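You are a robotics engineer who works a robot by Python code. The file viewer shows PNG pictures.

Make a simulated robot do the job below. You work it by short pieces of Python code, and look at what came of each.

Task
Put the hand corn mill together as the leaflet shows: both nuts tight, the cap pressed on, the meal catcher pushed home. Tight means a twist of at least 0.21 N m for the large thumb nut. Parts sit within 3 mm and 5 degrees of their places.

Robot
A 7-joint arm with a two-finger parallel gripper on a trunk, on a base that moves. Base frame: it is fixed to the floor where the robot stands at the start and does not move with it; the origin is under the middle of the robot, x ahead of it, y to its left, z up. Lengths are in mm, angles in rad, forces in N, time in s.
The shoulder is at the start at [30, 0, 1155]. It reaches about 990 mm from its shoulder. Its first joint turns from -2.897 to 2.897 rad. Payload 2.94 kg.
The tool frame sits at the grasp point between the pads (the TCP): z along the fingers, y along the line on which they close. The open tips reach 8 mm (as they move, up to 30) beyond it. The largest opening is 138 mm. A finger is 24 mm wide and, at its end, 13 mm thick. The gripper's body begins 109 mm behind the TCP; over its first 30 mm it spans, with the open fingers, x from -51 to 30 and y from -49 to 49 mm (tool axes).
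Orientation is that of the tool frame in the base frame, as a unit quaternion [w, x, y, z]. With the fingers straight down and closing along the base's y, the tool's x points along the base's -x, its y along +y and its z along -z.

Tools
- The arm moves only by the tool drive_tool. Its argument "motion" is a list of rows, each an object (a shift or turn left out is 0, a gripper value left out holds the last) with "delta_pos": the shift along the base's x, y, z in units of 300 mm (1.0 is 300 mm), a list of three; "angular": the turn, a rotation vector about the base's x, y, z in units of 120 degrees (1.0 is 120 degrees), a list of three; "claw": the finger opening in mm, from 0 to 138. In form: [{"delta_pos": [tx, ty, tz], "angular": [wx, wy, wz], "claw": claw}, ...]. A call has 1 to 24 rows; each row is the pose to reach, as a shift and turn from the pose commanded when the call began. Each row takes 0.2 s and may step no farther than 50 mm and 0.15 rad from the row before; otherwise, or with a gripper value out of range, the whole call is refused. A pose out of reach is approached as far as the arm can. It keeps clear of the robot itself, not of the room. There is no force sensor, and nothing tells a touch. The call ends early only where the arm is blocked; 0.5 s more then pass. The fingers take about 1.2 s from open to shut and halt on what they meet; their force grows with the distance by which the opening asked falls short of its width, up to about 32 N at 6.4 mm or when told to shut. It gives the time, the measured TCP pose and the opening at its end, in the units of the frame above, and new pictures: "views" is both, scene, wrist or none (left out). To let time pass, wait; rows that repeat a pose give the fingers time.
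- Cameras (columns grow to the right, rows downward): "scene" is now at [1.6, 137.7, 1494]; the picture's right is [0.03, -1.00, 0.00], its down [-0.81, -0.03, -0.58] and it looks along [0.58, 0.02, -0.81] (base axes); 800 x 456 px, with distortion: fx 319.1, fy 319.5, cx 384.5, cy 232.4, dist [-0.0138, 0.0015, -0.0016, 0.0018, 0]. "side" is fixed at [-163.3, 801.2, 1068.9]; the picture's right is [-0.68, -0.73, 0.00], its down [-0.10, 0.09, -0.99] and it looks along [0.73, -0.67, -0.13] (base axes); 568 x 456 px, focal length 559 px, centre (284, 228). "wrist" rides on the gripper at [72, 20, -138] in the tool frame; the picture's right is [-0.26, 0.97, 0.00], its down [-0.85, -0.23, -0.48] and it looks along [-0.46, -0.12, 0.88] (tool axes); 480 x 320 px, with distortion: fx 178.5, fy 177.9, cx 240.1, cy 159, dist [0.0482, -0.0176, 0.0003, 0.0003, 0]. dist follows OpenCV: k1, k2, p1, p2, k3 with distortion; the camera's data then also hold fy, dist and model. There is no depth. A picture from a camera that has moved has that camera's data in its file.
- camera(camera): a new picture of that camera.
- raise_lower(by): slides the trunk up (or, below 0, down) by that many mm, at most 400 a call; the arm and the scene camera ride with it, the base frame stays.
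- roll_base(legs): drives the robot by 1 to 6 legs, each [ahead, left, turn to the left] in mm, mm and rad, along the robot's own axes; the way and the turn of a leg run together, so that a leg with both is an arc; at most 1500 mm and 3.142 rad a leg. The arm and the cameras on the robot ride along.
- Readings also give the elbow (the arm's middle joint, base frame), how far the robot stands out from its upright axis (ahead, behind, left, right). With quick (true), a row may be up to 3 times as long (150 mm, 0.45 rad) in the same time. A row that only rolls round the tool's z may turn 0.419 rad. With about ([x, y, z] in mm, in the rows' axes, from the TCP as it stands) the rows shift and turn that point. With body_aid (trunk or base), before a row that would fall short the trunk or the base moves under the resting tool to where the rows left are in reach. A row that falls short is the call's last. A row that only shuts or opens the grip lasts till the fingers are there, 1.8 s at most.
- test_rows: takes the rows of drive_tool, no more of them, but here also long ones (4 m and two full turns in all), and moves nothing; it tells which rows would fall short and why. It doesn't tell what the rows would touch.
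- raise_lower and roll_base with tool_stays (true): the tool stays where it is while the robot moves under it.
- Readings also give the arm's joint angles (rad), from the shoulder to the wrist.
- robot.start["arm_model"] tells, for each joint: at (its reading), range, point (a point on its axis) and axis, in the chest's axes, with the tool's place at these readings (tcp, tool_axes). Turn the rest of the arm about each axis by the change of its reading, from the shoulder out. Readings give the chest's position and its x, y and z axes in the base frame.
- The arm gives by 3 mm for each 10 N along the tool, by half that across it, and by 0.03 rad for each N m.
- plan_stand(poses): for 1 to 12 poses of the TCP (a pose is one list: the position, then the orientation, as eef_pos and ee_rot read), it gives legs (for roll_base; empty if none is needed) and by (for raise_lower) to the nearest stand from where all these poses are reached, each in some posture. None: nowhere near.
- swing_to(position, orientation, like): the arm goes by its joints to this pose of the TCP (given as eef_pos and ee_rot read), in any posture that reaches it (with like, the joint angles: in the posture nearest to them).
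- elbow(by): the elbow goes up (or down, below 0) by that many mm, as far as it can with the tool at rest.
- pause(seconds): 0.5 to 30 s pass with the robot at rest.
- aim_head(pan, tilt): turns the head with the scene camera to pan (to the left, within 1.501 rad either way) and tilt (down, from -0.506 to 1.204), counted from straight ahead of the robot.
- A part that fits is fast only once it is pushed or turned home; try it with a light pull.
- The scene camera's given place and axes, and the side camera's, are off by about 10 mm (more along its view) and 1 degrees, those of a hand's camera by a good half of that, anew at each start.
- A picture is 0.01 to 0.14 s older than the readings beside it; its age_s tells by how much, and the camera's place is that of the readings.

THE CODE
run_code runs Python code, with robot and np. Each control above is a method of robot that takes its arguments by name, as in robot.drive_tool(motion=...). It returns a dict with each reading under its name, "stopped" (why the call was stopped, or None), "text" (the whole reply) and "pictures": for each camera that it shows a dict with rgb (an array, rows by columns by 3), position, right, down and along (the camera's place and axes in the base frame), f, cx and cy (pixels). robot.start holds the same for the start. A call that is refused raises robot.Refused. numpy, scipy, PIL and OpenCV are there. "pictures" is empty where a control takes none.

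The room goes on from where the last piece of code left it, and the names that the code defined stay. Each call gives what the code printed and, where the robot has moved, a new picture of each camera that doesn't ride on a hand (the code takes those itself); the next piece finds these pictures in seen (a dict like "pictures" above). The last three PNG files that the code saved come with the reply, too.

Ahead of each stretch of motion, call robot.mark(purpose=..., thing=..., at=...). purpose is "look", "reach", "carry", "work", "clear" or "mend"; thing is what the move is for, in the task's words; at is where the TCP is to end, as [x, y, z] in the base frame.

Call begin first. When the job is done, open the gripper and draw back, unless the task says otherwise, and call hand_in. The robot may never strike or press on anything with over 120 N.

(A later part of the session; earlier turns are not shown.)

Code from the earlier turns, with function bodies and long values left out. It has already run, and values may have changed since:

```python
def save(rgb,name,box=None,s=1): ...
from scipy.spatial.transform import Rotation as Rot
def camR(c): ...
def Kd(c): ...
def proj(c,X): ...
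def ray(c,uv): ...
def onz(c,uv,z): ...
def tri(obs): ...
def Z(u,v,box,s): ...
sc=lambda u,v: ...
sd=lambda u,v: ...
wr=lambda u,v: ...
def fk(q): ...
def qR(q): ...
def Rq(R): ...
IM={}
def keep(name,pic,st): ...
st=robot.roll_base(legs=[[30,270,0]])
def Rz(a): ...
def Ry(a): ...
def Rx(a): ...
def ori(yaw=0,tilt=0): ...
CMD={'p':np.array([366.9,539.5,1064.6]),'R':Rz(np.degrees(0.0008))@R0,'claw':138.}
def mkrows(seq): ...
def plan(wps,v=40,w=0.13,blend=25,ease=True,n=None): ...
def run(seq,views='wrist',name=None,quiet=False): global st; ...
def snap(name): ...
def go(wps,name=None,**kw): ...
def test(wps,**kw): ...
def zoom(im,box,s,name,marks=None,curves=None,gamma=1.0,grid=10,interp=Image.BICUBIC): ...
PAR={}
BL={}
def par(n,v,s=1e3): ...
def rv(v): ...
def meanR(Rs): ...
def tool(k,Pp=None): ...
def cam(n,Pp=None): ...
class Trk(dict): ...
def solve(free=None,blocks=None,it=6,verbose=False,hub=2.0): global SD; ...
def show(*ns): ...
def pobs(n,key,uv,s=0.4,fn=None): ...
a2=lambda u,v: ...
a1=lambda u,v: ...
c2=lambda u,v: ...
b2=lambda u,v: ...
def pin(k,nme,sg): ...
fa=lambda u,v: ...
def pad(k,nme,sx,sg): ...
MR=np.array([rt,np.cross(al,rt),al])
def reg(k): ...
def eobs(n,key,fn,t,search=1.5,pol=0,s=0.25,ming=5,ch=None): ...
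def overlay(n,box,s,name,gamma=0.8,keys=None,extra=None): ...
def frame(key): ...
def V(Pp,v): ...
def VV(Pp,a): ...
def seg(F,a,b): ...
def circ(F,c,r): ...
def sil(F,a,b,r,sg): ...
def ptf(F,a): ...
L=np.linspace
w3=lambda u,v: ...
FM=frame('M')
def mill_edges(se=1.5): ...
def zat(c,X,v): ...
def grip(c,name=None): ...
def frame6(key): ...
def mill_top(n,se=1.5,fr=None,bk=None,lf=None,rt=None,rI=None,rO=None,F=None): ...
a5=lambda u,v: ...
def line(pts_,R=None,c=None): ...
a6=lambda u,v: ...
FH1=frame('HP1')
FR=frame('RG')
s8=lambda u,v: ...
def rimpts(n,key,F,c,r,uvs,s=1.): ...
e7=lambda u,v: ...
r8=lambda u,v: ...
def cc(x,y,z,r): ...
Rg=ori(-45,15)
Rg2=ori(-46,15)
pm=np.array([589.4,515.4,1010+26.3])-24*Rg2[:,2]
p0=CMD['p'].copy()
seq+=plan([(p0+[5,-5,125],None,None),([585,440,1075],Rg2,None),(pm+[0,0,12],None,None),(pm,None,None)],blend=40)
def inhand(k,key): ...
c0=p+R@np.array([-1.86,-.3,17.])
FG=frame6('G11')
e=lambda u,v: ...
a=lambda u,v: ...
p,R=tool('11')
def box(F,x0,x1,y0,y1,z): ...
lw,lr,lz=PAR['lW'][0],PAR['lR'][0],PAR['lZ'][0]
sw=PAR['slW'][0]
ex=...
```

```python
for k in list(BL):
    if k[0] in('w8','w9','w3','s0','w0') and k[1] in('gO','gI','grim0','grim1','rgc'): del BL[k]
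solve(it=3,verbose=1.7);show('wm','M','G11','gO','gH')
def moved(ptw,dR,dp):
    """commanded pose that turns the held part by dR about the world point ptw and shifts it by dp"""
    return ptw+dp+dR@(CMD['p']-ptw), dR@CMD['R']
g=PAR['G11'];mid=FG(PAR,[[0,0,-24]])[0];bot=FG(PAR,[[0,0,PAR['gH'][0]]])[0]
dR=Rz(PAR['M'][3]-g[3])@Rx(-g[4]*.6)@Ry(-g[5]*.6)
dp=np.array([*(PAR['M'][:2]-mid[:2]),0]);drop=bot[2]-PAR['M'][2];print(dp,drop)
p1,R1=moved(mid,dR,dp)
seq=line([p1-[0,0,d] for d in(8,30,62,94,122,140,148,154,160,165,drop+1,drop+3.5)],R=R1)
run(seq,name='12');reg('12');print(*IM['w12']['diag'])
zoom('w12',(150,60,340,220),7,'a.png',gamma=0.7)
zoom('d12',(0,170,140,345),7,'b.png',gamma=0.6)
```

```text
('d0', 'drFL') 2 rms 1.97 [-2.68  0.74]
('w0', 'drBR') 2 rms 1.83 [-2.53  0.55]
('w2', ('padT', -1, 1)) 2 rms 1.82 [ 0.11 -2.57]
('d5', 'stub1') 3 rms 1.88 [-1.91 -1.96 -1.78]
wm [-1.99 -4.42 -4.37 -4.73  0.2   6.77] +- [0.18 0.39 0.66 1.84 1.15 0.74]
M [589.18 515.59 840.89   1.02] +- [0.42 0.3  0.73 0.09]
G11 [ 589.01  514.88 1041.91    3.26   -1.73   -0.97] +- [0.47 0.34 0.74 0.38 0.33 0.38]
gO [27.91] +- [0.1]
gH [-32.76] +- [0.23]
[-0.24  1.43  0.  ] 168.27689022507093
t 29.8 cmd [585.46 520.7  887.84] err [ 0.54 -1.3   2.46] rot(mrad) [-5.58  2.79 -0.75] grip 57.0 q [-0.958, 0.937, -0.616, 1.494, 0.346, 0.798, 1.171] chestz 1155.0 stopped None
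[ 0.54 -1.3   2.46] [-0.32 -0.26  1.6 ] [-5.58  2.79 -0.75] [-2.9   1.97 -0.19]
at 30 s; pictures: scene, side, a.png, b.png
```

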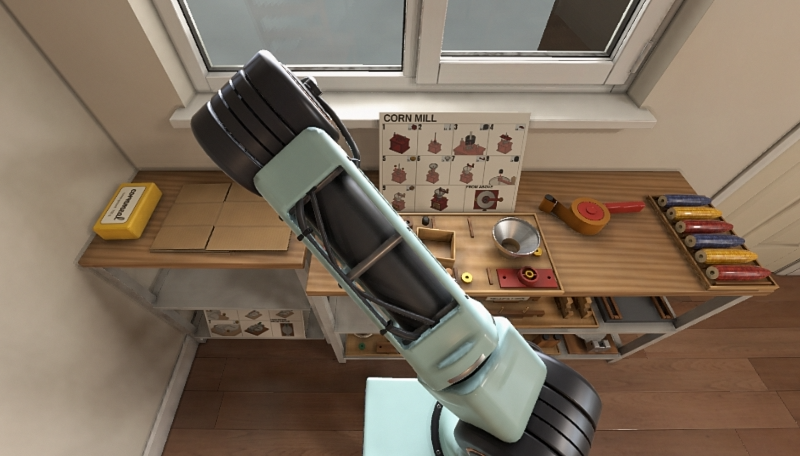

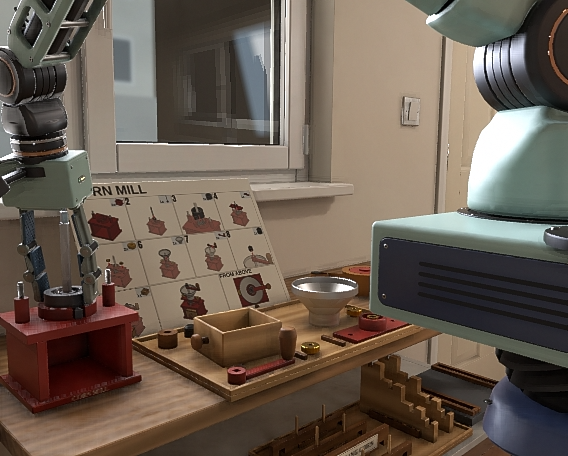

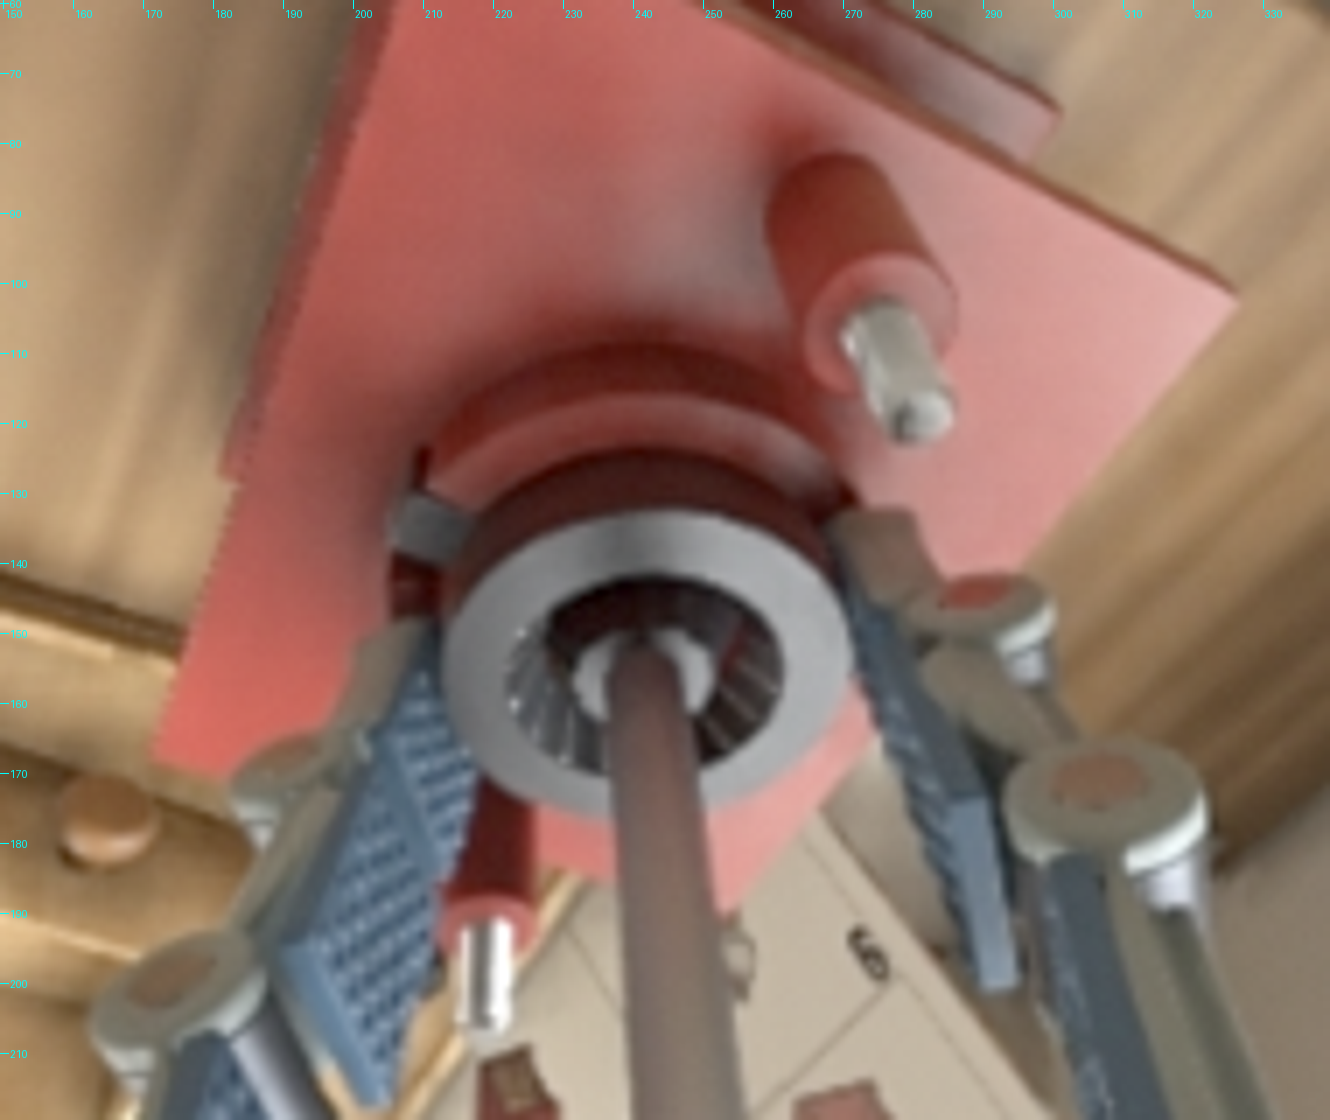

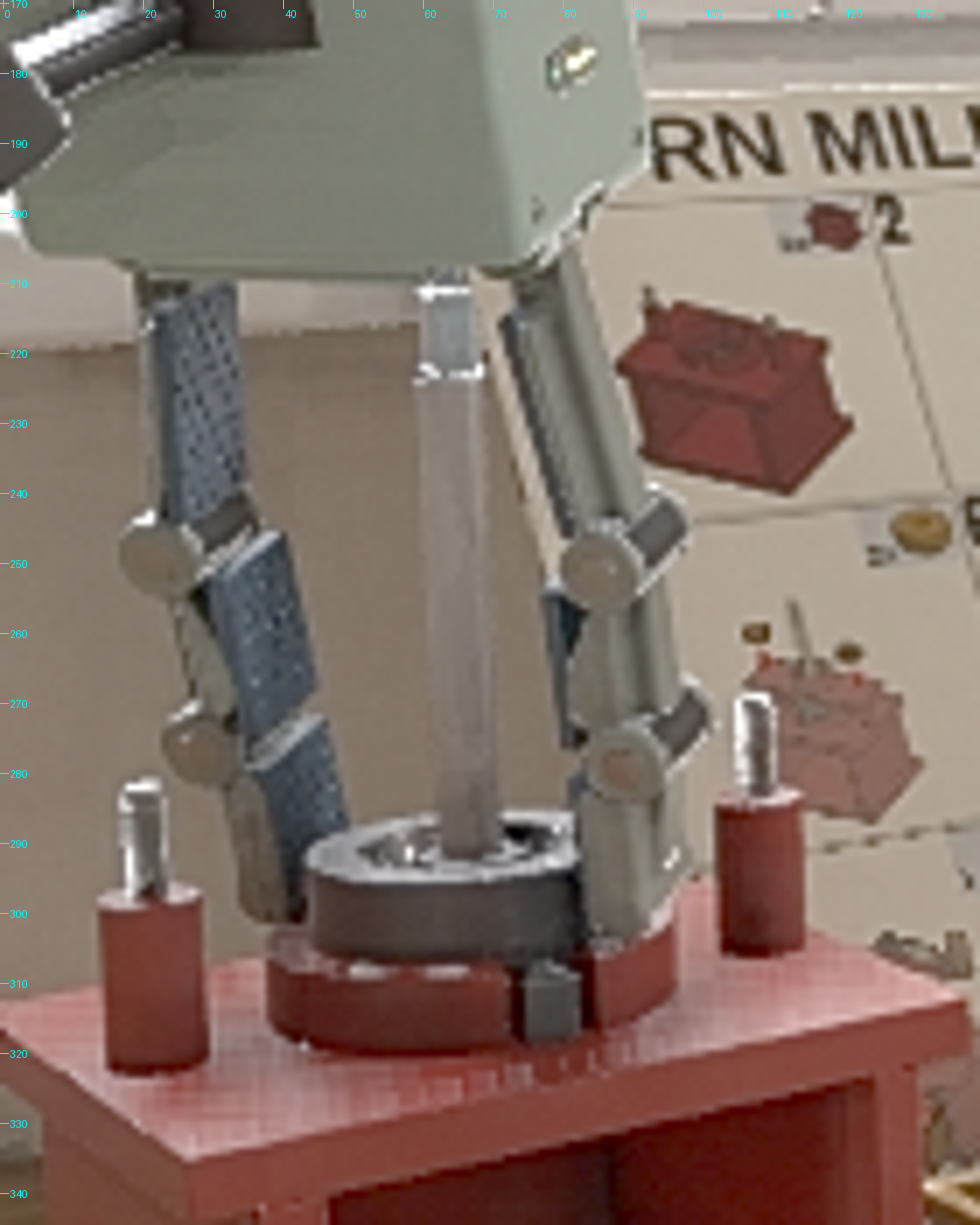

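```python
robot.mark(purpose='clear',thing='ring burr',at=[585,520,1045])
p0=CMD['p'].copy()
run(line([p0+[0,0,3]],c=62)+line([p0+[0,0,4]],c=70)+line([p0+[0,0,d] for d in(14,40,75)],c=70))
robot.mark(purpose='reach',thing='bridge plate',at=[443.6,30.2,788])
wp=[(p0+[0,0,175],None,70),([540,400,1050],None,None),([450,45,915],ori(0),70),([443.6,30.2,845],None,70)]
test(wp)
go(wp,name='13',blend=30);reg('13');print(*IM['w13']['diag'])
zoom('w13',(120,40,380,220),5,'a.png',gamma=0.8)
zoom('d13',(0,190,140,345),7,'b.png',gamma=0.6)
```

```text
t 31.3 cmd [585.46 520.7  962.84] err [ 2.94  0.1  -0.44] rot(mrad) [-3.77  1.98 -0.53] grip 70.0 q [-0.993, 0.831, -0.684, 1.468, 0.312, 0.932, 1.162] chestz 1154.0 stopped None
every row is in reach
t 35.5 cmd [443.6  30.2 845. ] err [-2.9 -0.2 -0.4] rot(mrad) [0. 4. 0.] grip 70.0 q [0.283, 0.723, -0.335, 1.963, 0.443, 0.529, -0.929] chestz 1153.3 stopped None
[-2.9 -0.2 -0.4] [-2.65 -1.8  -0.79] [0. 4. 0.] [ 0.2   1.8  -1.64]
at 35 s; pictures: scene, side, a.png, b.png
```

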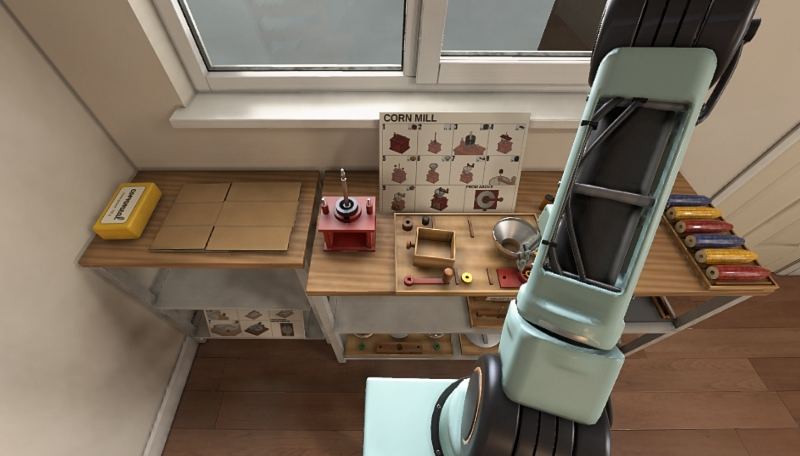

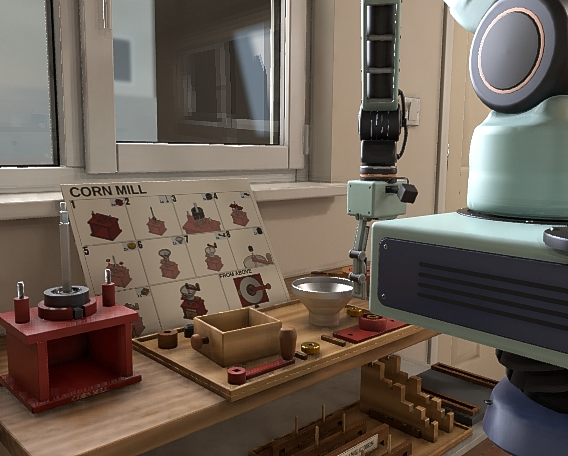

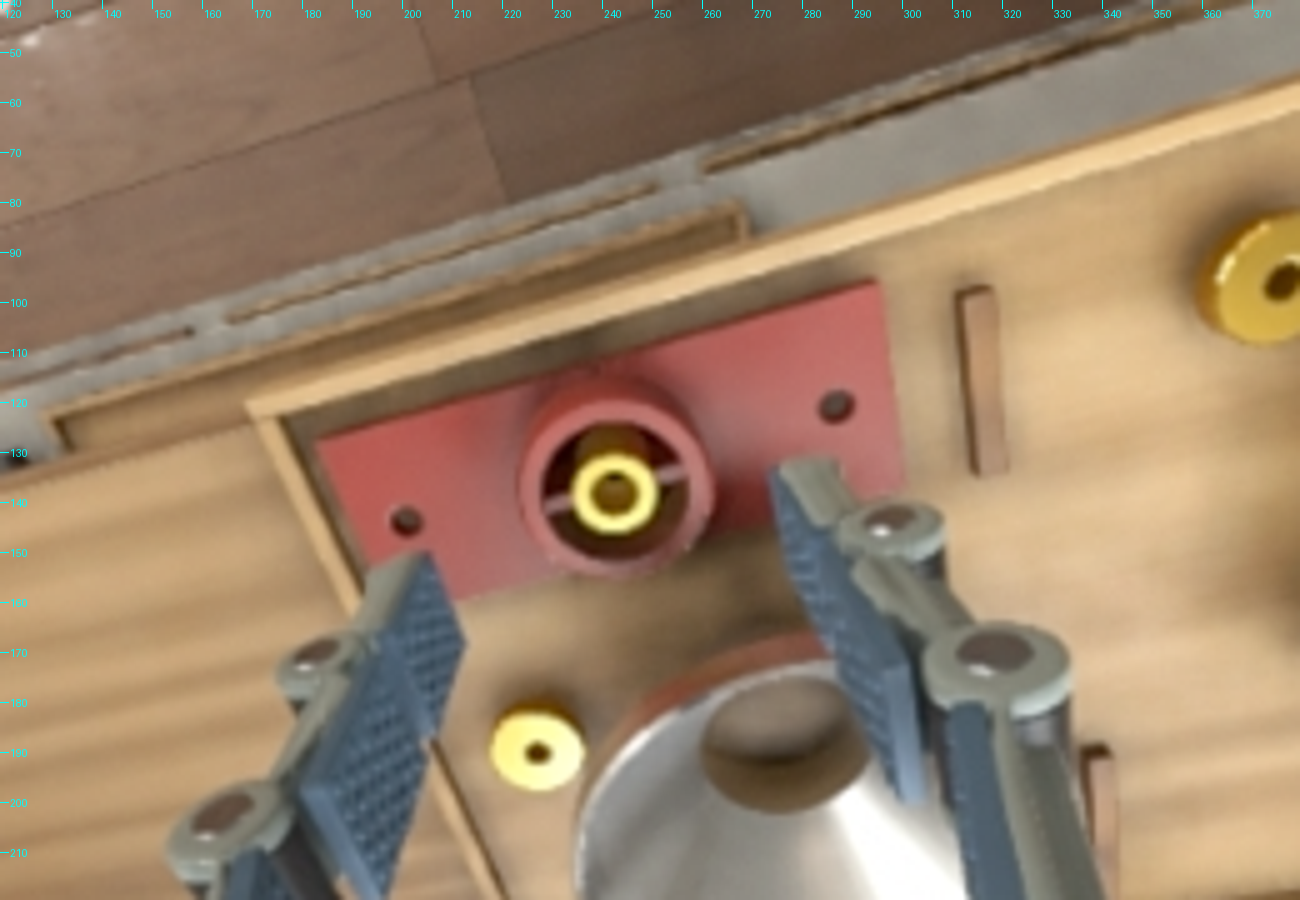

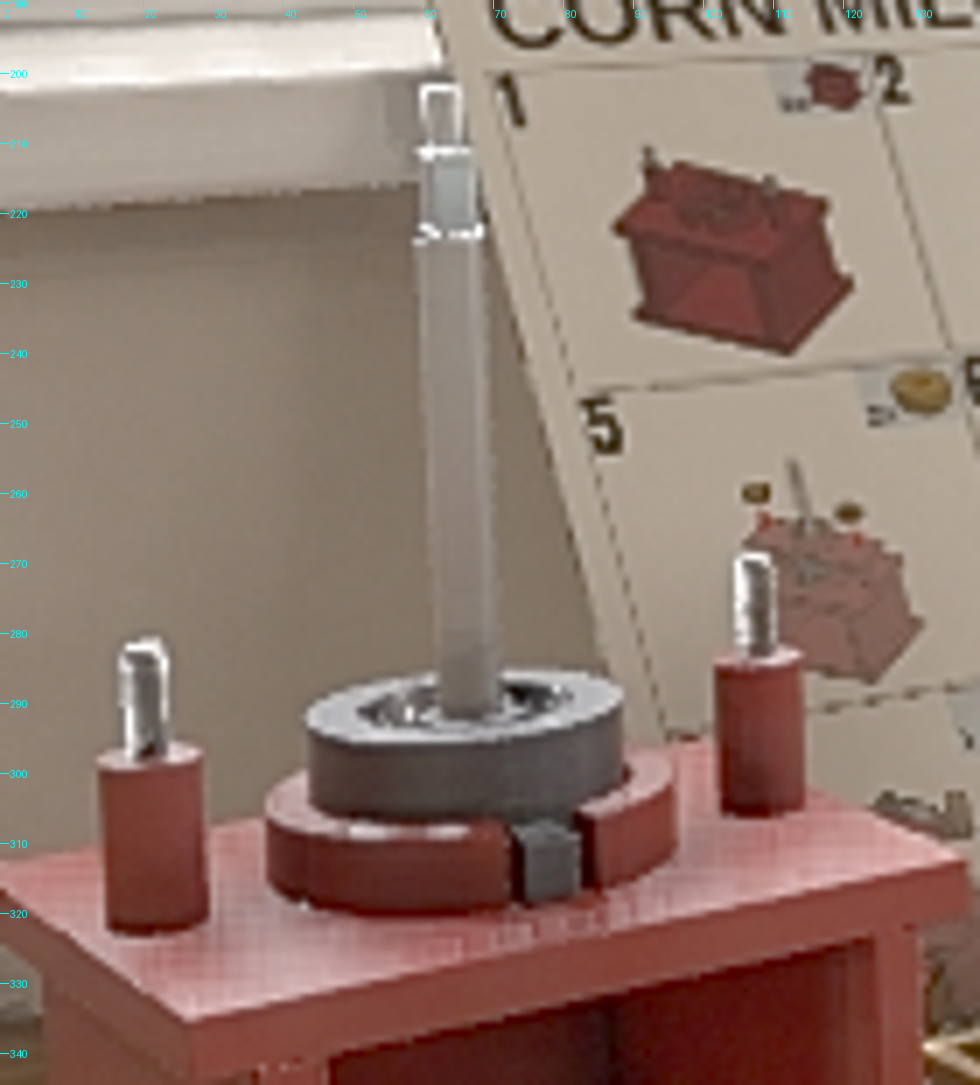

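```python
def reg(k):
    w=IM['w'+k]
    pc=w['position']-w['R']@np.array([72.2,19.6,-138.]); Rc=camR(w).T@MR
    w['p0']=(w['tcp']*1.2+pc+w['cp']*.3)/2.5; w['R0']=meanR([w['R'],2*Rc,0.2*w['cR']])
    w['diag']=(w['tcp']-w['cp'],pc-w['cp'],*[Rot.from_matrix(R@w['cR'].T).as_rotvec()*1000 for R in (w['R'],Rc)])
    old=PAR.get('T'+k)
    par('T'+k,np.zeros(6),np.array([.7,.7,.7,1.3,1.3,1.3]))
    if old is not None: PAR['T'+k]=old
for k in range(14): reg(str(k))
par('B0',[443.6,30.2,754.3,0.9]);FB0=frame('B0')
for k,v in dict(BY=75,BX=28,BH=-7,BR=24,BRi=18,BZ=21,BbO=10.5,BbI=6.5,Bh=5,BbZ=21).items(): par(k,v,3)
for k,a_ in dict(bridgeL=(0,'pY',0),bridgeR=(0,'-pY',0),bridgeC=(0,0,'BbZ')).items():
    BL[('tie',k)]=(lambda k,f:(lambda Pp:(Pp[k]-f(Pp))/0.5))(k,ptf(FB0,a_))
a=lambda u,v:Z(u,v,(120,40),5)
for k,uv in dict(bridgeL=a(837,406),bridgeR=a(406,520),bridgeC=a(615,492),nut2=a(538,752),nut1=a(1281,283),trayFR=a(246,406)).items(): pobs('w13',k,uv,.35)
solve(it=3)
def bridge_edges(n,F,se,fr=L(.03,.97,40),lf=L(.05,.9,15),rt=L(.05,.6,10),bO=L(0,345,24),bI=L(0,340,18),Ri=L(0,345,24),Ro=L(110,250,15),hL=L(0,330,12),hR=L(0,330,12),bk=None):
    E=lambda k,f,t,**kw:(eobs(n,'B'+k,f,t,search=se,**kw) if t is not None else None)
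    E('fr',seg(F,('-BX','-BY',0),('-BX','BY',0)),fr,s=.4);E('bk',seg(F,('BX','-BY',0),('BX','BY',0)),bk)
    E('lf',seg(F,('-BX','BY',0),('BX','BY',0)),lf);E('rt',seg(F,('-BX','-BY',0),('BX','-BY',0)),rt)
    E('bO',circ(F,(0,0,'BbZ'),'BbO'),bO);E('bI',circ(F,(0,0,'BbZ'),'BbI'),bI);E('Ri',circ(F,(0,0,'BZ'),'BRi'),Ri);E('Ro',circ(F,(0,0,'BZ'),'BR'),Ro)
    E('hL',circ(F,(0,'pY',0),'Bh'),hL);E('hR',circ(F,(0,'-pY',0),'Bh'),hR)
for se in(2,1.2):
    bridge_edges('w13',FB0,se)
    bridge_edges('w8',FB0,se,fr=None,lf=None,rt=L(.05,.95,20),bk=L(.02,.3,15),bO=None,bI=None,Ri=None,Ro=None,hL=None)
    for s_ in(1,-1): eobs('d0','Bs%d'%s_,sil(FB0,(0,0,6),(0,0,16),'BR',s_),L(0,1,5),search=se,s=.4)
    eobs('d0','BRo',circ(FB0,(0,0,'BZ'),'BR'),L(-80,40,10),search=se,s=.4)
    eobs('w13','hrim',circ(FH1,(0,0,0),'hO'),np.r_[L(175,265,20)],search=se,s=.5)
    solve(it=3)
solve(it=1,verbose=1.7);show('wm','M','B0','HP1','nut1','nut2','T13');print({k:round(PAR[k][0],1) for k in 'BY BX BR BRi BZ BbO BbI Bh BbZ'.split()});print(tool('13')[0])
overlay('w13',(165,85,315,175),9,'a.png');overlay('d0',(325,300,425,350),12,'b.png',extra=[box(FB0,-28,28,-75,75,0),box(FB0,-28,28,-75,75,-7)])
```

```text
('d0', 'drFL') 2 rms 1.89 [-2.53  0.86]
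('d5', 'stub1') 3 rms 1.75 [-1.77 -1.82 -1.65]
wm [-2.09 -4.56 -4.33 -5.23 -0.04  7.25] +- [0.17 0.39 0.65 1.82 1.06 0.73]
M [589.06 515.61 840.87   1.08] +- [0.43 0.32 0.73 0.09]
B0 [442.87  30.46 755.41   0.91] +- [0.45 0.43 0.81 0.13]
HP1 [536.8   63.29 819.56  -0.  ] +- [0.55 0.45 0.87 0.01]
nut1 [437.04 192.15 761.7 ] +- [0.49 0.45 0.85]
nut2 [527.54 -16.54 758.67] +- [1.15 0.84 1.43]
T13 [-0.3   0.26 -0.19 -0.48  0.04  0.22] +- [0.39 0.41 0.44 1.17 1.28 1.16]
{'BY': np.float64(75.0), 'BX': np.float64(27.9), 'BR': np.float64(23.9), 'BRi': np.float64(18.9), 'BZ': np.float64(20.2), 'BbO': np.float64(10.1), 'BbI': np.float64(6.2), 'Bh': np.float64(4.7), 'BbZ': np.float64(19.8)}
[440.85  29.64 844.31]
at 35 s; pictures: a.png, b.png
```

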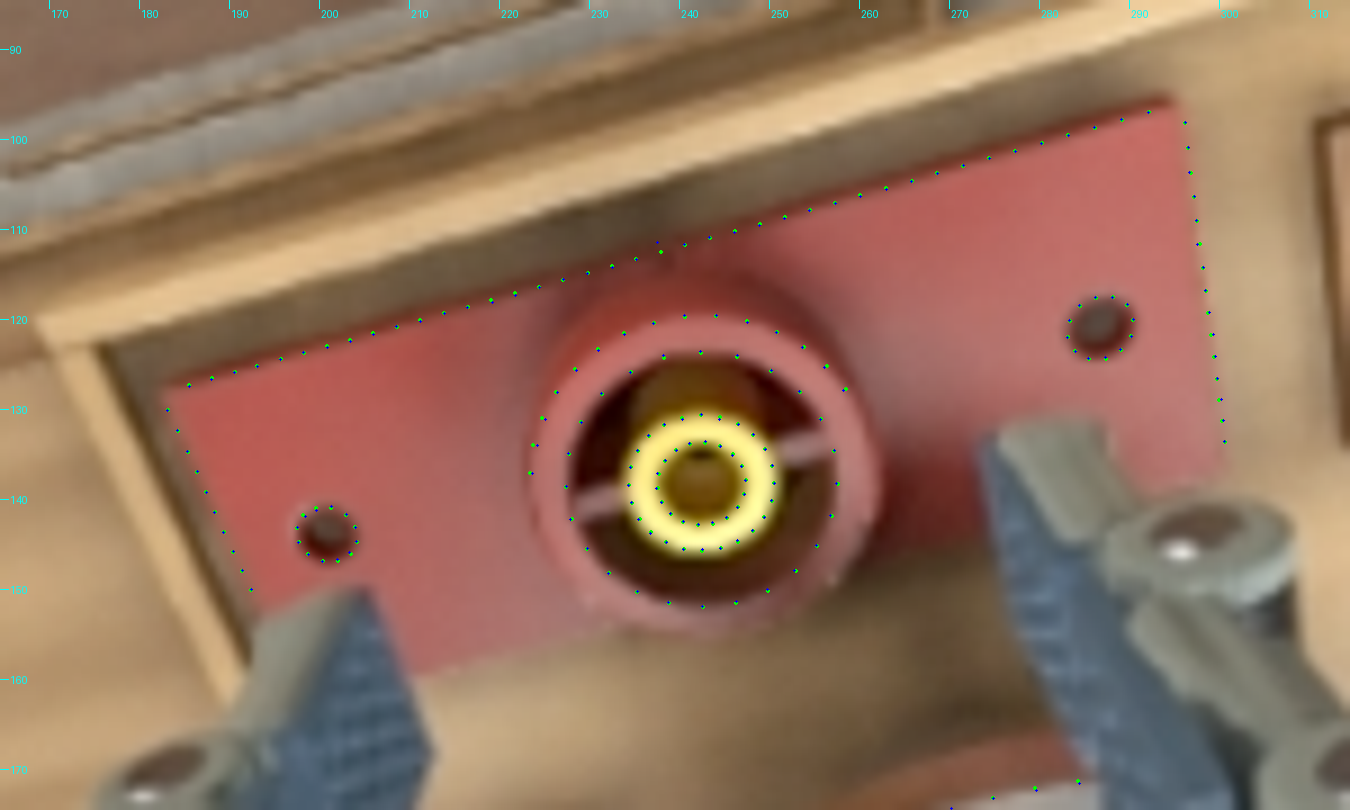

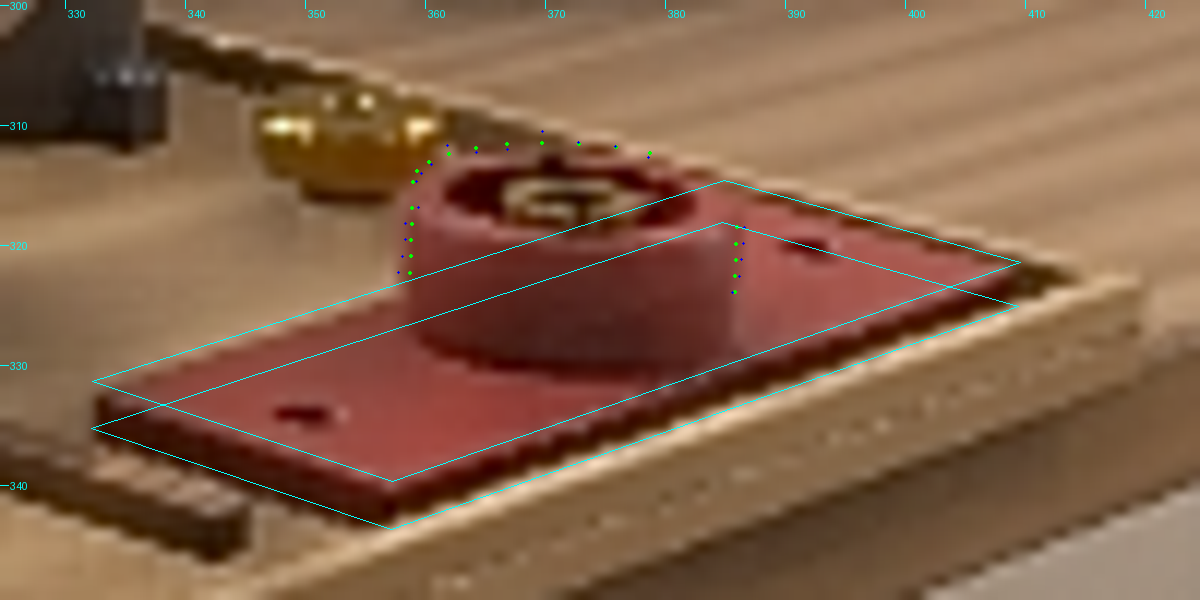

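```python
robot.mark(purpose='reach',thing='bridge plate',at=[443.5,30.8,788.5])
Rb=ori(0.9)
pg=np.array([444.3,30.9,788.6])
seq=plan([(pg+[0,0,25],Rb,62),(pg,None,62)],v=20,blend=5)
run(seq+[(pg,Rb,0)],name='14');reg('14');print(*IM['w14']['diag'])
assert 44<st['gripper_width']<52
zoom('w14',(150,70,340,220),6,'a.png',gamma=0.8)
```

```text
t 37.6 cmd [444.3  30.9 788.6] err [-0.4  0.4 -0.1] rot(mrad) [ 0.02 -2.   -1.71] grip 48.9 q [0.326, 0.853, -0.276, 1.932, 0.525, 0.426, -1.009] chestz 1153.4 stopped None
[-0.4  0.4 -0.1] [-1.96  0.11 -0.96] [ 0.02 -2.   -1.71] [ 2.13 -1.25 -2.53]
at 38 s; pictures: scene, side, a.png
```

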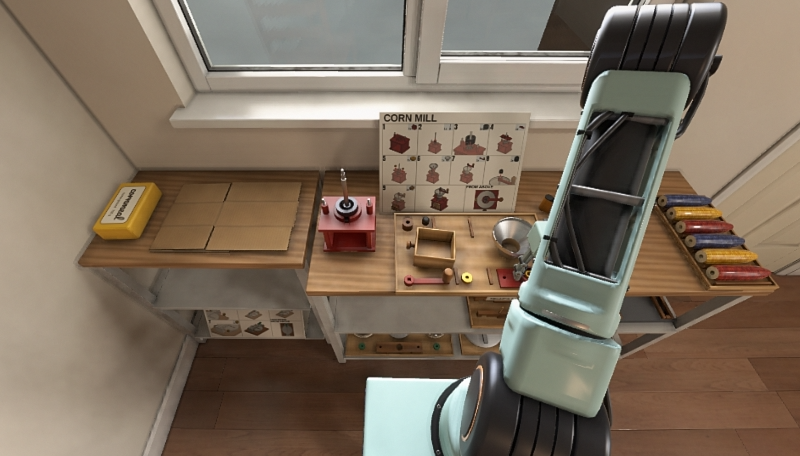

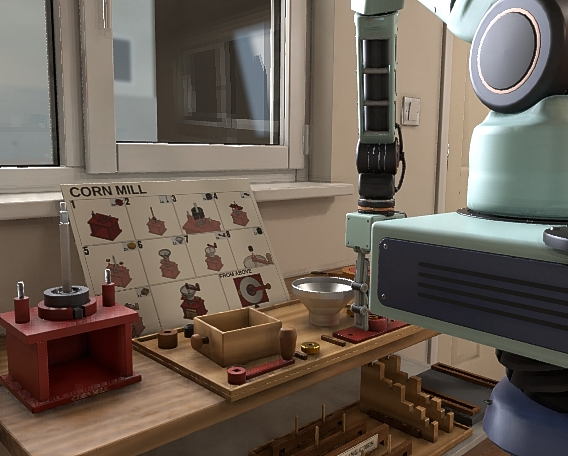

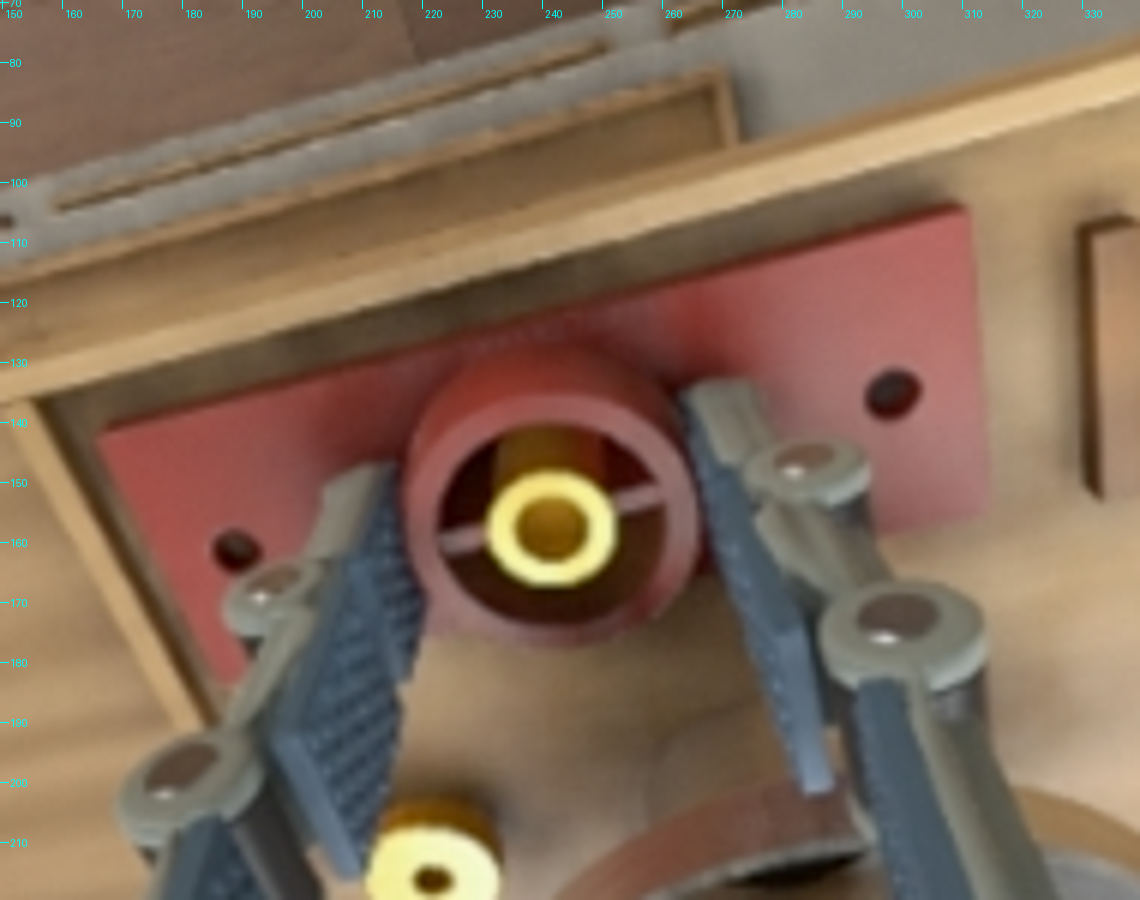

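```python
robot.mark(purpose='carry',thing='bridge plate',at=[589.3,515.6,913])
p0=CMD['p'].copy()
seq=line([p0+[0,0,6],p0+[-3,0,18],p0+[-12,0,42]])
CMD['p']=seq[-1][0].copy()
seq+=plan([(p0+[-14,5,135],None,None),([565,420,1065],ori(1.1),None),([589.6,515.8,1062],None,None),([589.6,515.8,1046],None,None)],blend=35)
CMD['p']=p0
run(seq,name='15');reg('15');print(*IM['w15']['diag'])
zoom('w15',(150,50,340,220),7,'a.png',gamma=0.8)
zoom('d15',(0,130,140,335),6,'b.png',gamma=0.7)
save(IM['w12']['rgb'],'c.png',None,3)
```

```text
t 42.8 cmd [ 589.6  515.8 1046. ] err [-0.8  0.3 -0.6] rot(mrad) [ 0.02 -2.   -5.2 ] grip 48.9 q [-0.665, 0.681, -0.368, 1.307, 0.246, 1.196, 0.269] chestz 1153.6 stopped None
[-0.8  0.3 -0.6] [-0.26 -0.59 -1.26] [ 0.02 -2.   -5.2 ] [ 2.1  -0.95 -5.66]
at 43 s; pictures: scene, side, a.png, b.png, c.png
```

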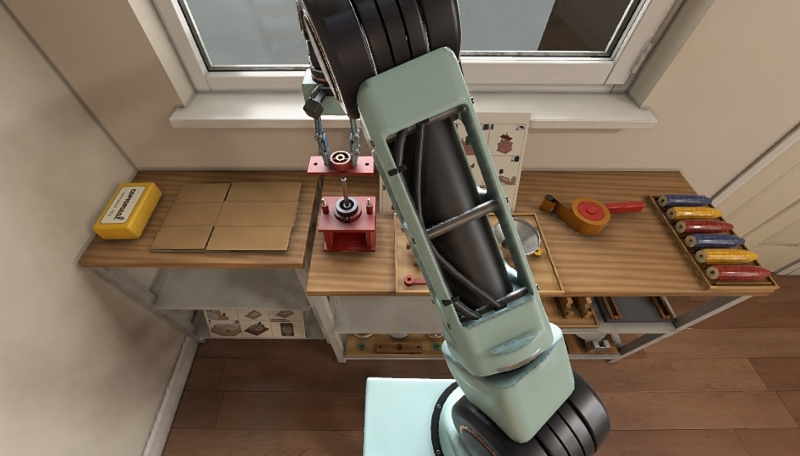

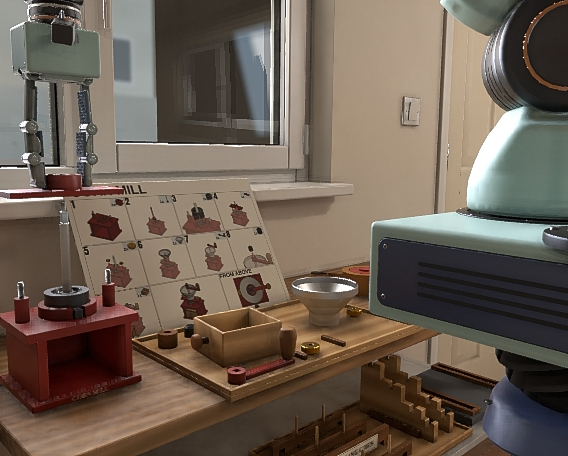

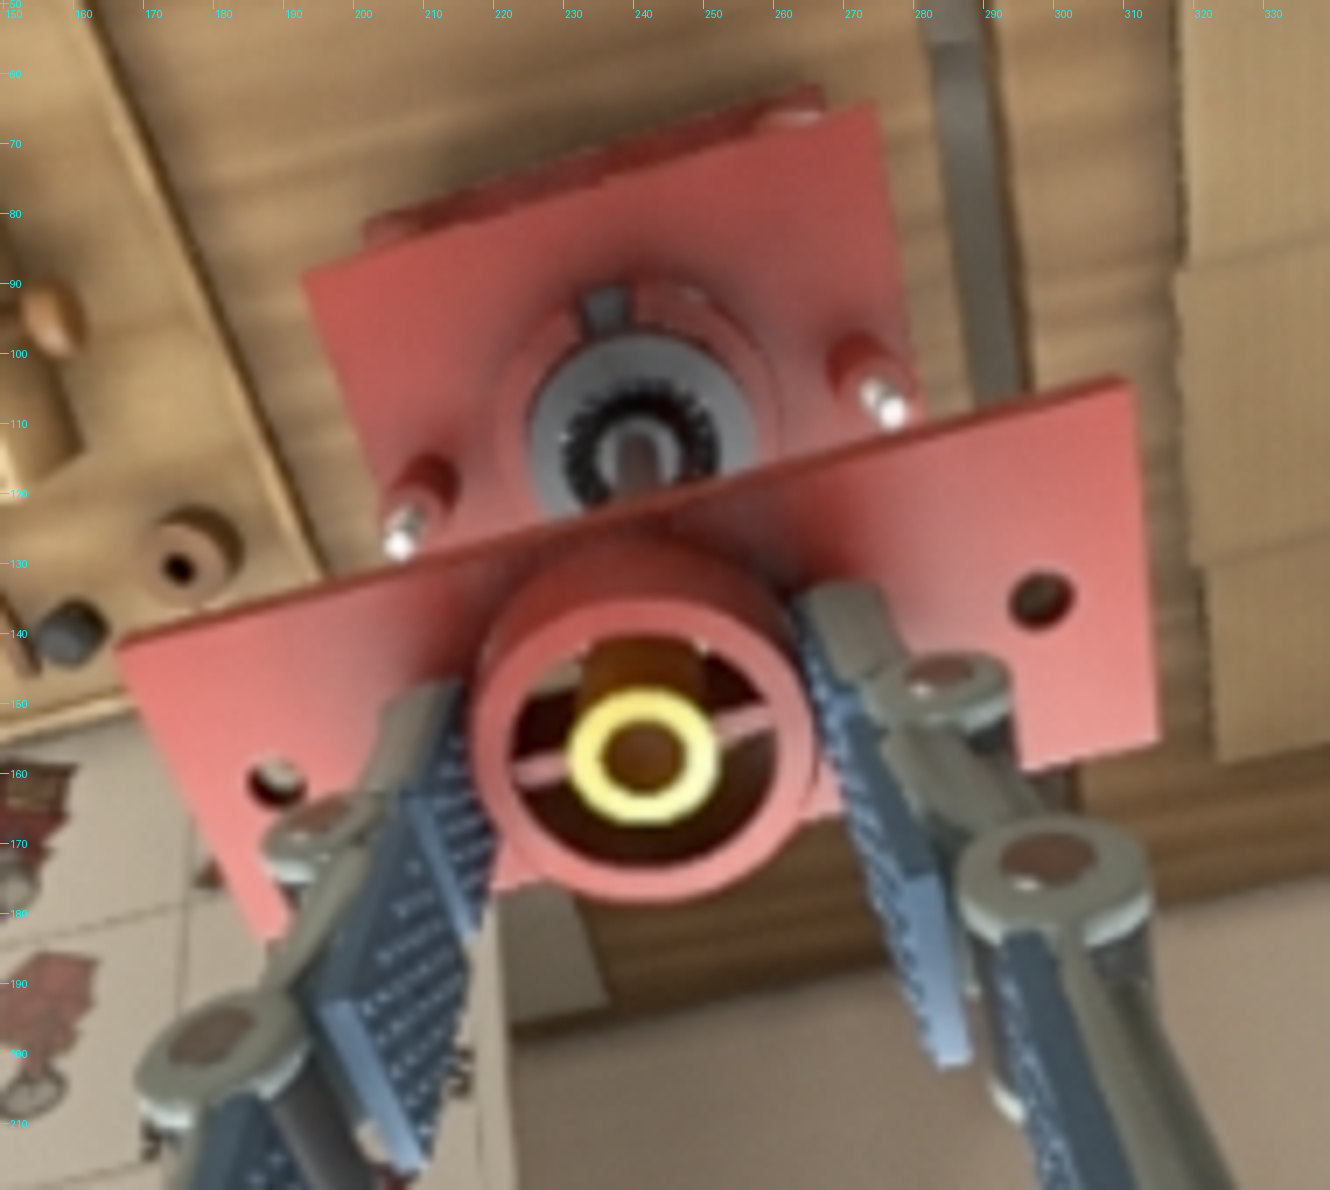

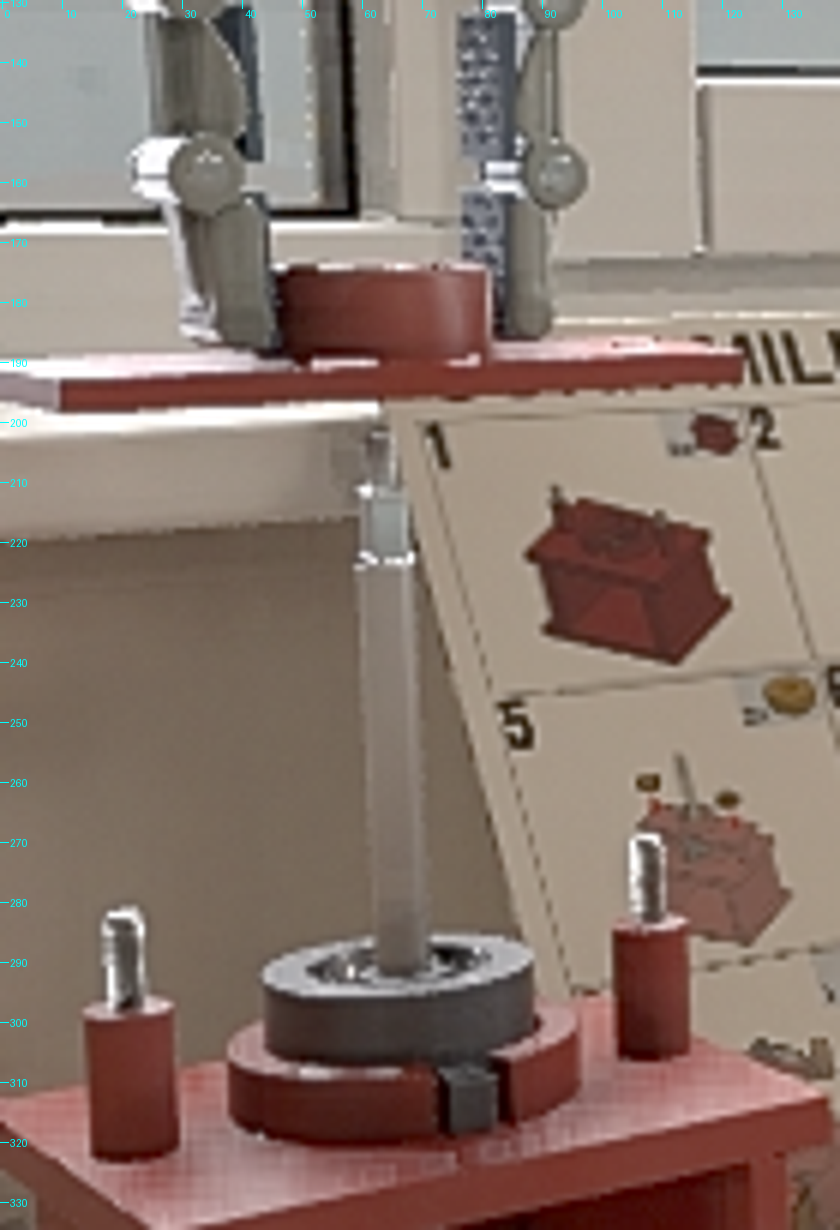

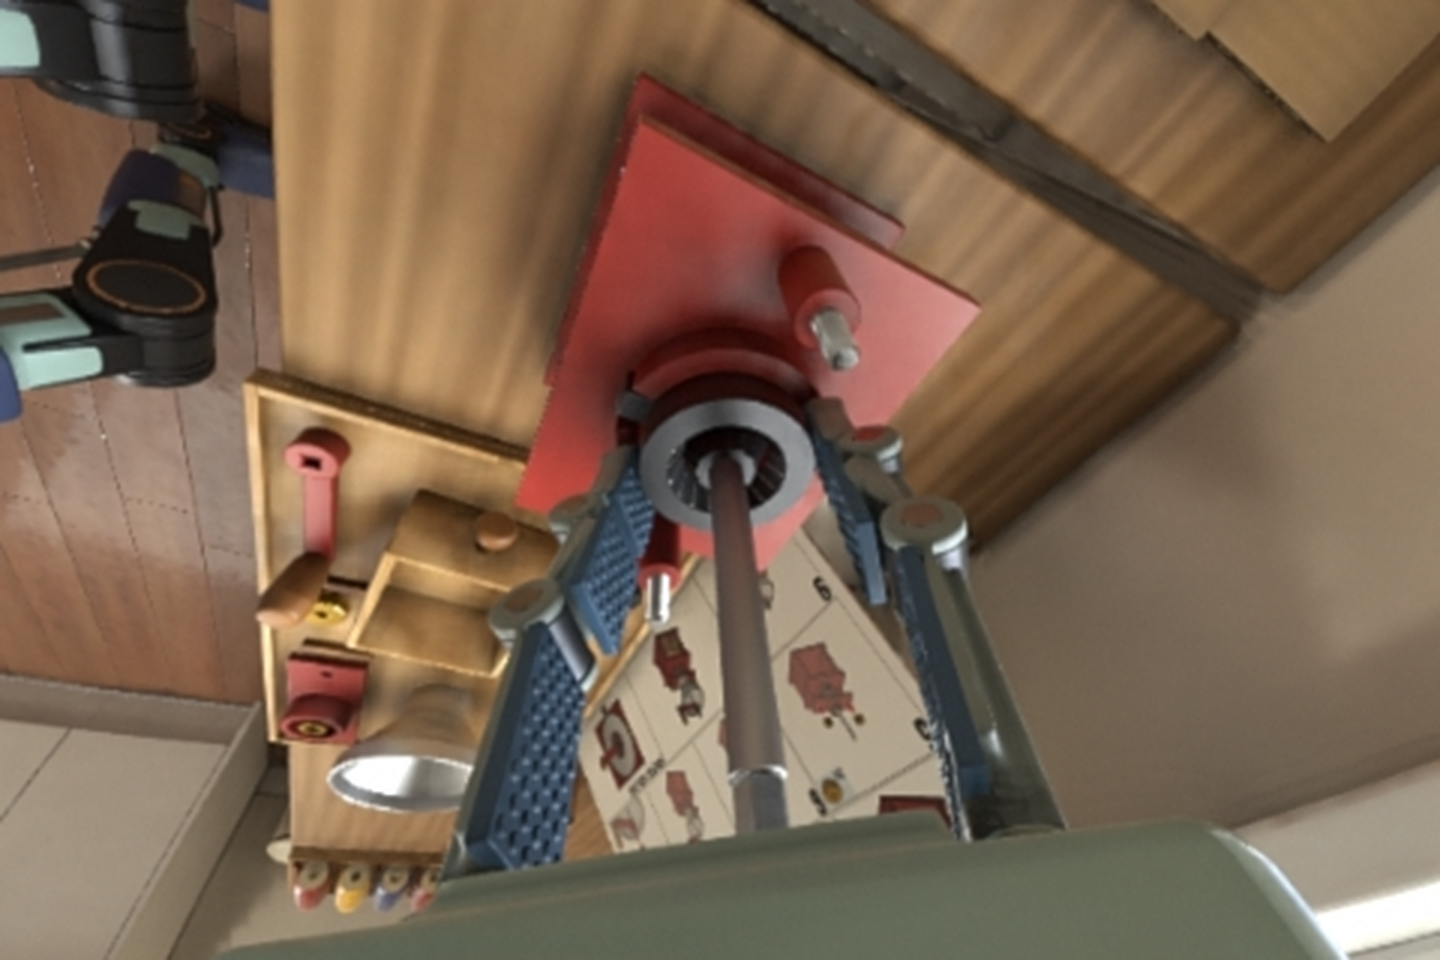

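```python
p,R=tool('15');c0=p+R@np.array([0,0,33.])
par('B15',[*c0,1,0,0],np.array([3,3,3,3,1.5,1.5]));FB=frame6('B15')
par('SM',[589.2,515.6,995,0,0,0],np.array([5,5,3,.01,2,2]));FSM=frame6('SM')
BL[('tie','SM')]=lambda Pp:(FSM(Pp,[[0,0,-160]])[0,:2]-Pp['M'][:2])/.3
a=lambda u,v:Z(u,v,(150,50),7);e=lambda u,v:Z(u,v,(0,130),6)
pobs('w15','studL',a(891,411),.3);pobs('w15','studR',a(400,543),.3);pobs('w15','cap',a(67,639),.4)
a12=lambda u,v:Z(u,v,(150,60),7)
pobs('w12','studL',a12(917,416),.5);pobs('w12','studR',a12(487,1022),.5);pobs('w12','topBL',a12(1240,304),.4);pobs('w12','topFR',a12(152,757),.4);pobs('w12','crankhole',wr(310,462),.4);pobs('w12','drknob',a12(108,820),.6)
pobs('d13','smtop',Z(440,88,(0,190),7),.3,ptf(FSM,(0,0,0)))
pobs('d15','b1',e(60,380),.4,ptf(FB,('-BX','BY',0)));pobs('d15','b2',e(743,350),.4,ptf(FB,('-BX','-BY',0)));pobs('d15','b3',e(61,411),.4,ptf(FB,('-BX','BY','BH')));pobs('d15','b4',e(744,378),.4,ptf(FB,('-BX','-BY','BH')))
pobs('w15','bc',a(643,756),.3,ptf(FB,(0,0,'BbZ')))
solve(it=3)
for se in(2,1.2):
    bridge_edges('w15',FB,se,fr=None,lf=L(.05,.95,20),rt=L(.05,.95,20),Ro=L(-50,50,15),hR=L(100,300,8),bk=L(.86,.98,8))
    mill_top('w15',se,lf=L(.05,.45,12),rt=L(.05,.5,12))
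    mill_top('w12',se,bk=L(.55,.97,20),lf=L(.05,.95,30))
    for s_ in(1,-1):
        eobs('d15','Bs%d'%s_,sil(FB,(0,0,4),(0,0,17),'BR',s_),L(0,1,6),search=se,s=.4)
        eobs('d13','sh%d'%s_,sil(FSM,(0,0,-32),(0,0,-110),'shR',s_),L(0,1,25),search=se,s=.3)
        eobs('w12','sh%d'%s_,sil(FSM,(0,0,-31),(0,0,-100),'shR',s_),L(0,1,25),search=se,s=.3)
        eobs('w11','sh%d'%s_,sil(FSM,(0,0,-35),(0,0,-100),'shR',s_),L(0,1,15),search=se,s=.3)
    eobs('d15','Bb',seg(FB,('-BX','-BY','BH'),('-BX','BY','BH')),L(.05,.95,30),search=se)
    solve(it=3)
solve(it=1,verbose=1.7);show('wm','M','SM','B15','BH','T15');print(tool('15')[0],'bearing mouth',FB(PAR,[[0,0,-6]]),'shaft shoulder',FSM(PAR,[[0,0,-28]]))
overlay('w15',(160,55,330,195),8,'a.png');overlay('w12',(200,100,340,290),6,'b.png')
```

```text
('d0', 'drFL') 2 rms 1.92 [-2.58  0.86]
('d5', 'stub1') 3 rms 1.87 [-1.89 -1.94 -1.77]
('d0', 'Bs-1') 5 rms 1.80 mean -1.27
('w12', 'studR') 2 rms 1.76 [-0.26  2.47]
wm [-2.16 -4.44 -4.72 -5.88 -0.02  7.1 ] +- [0.16 0.36 0.59 1.72 1.01 0.7 ]
M [589.16 515.52 841.07   1.08] +- [0.38 0.28 0.64 0.08]
SM [588.07 516.01 994.64   0.    -0.18  -0.35] +- [0.52 0.41 0.73 0.01 0.17 0.2 ]
B15 [ 589.65  515.11 1012.34    1.      0.18    0.05] +- [0.43 0.28 0.68 0.14 0.1  0.36]
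BH [-7.55] +- [0.34]
T15 [ 0.51 -0.51 -0.11  1.15 -0.92 -0.16] +- [0.38 0.29 0.39 0.94 1.22 1.2 ]
[ 589.62  515.2  1045.1 ] bearing mouth [[ 589.65  515.13 1006.34]] shaft shoulder [[588.24 515.92 966.64]]
at 43 s; pictures: a.png, b.png
```

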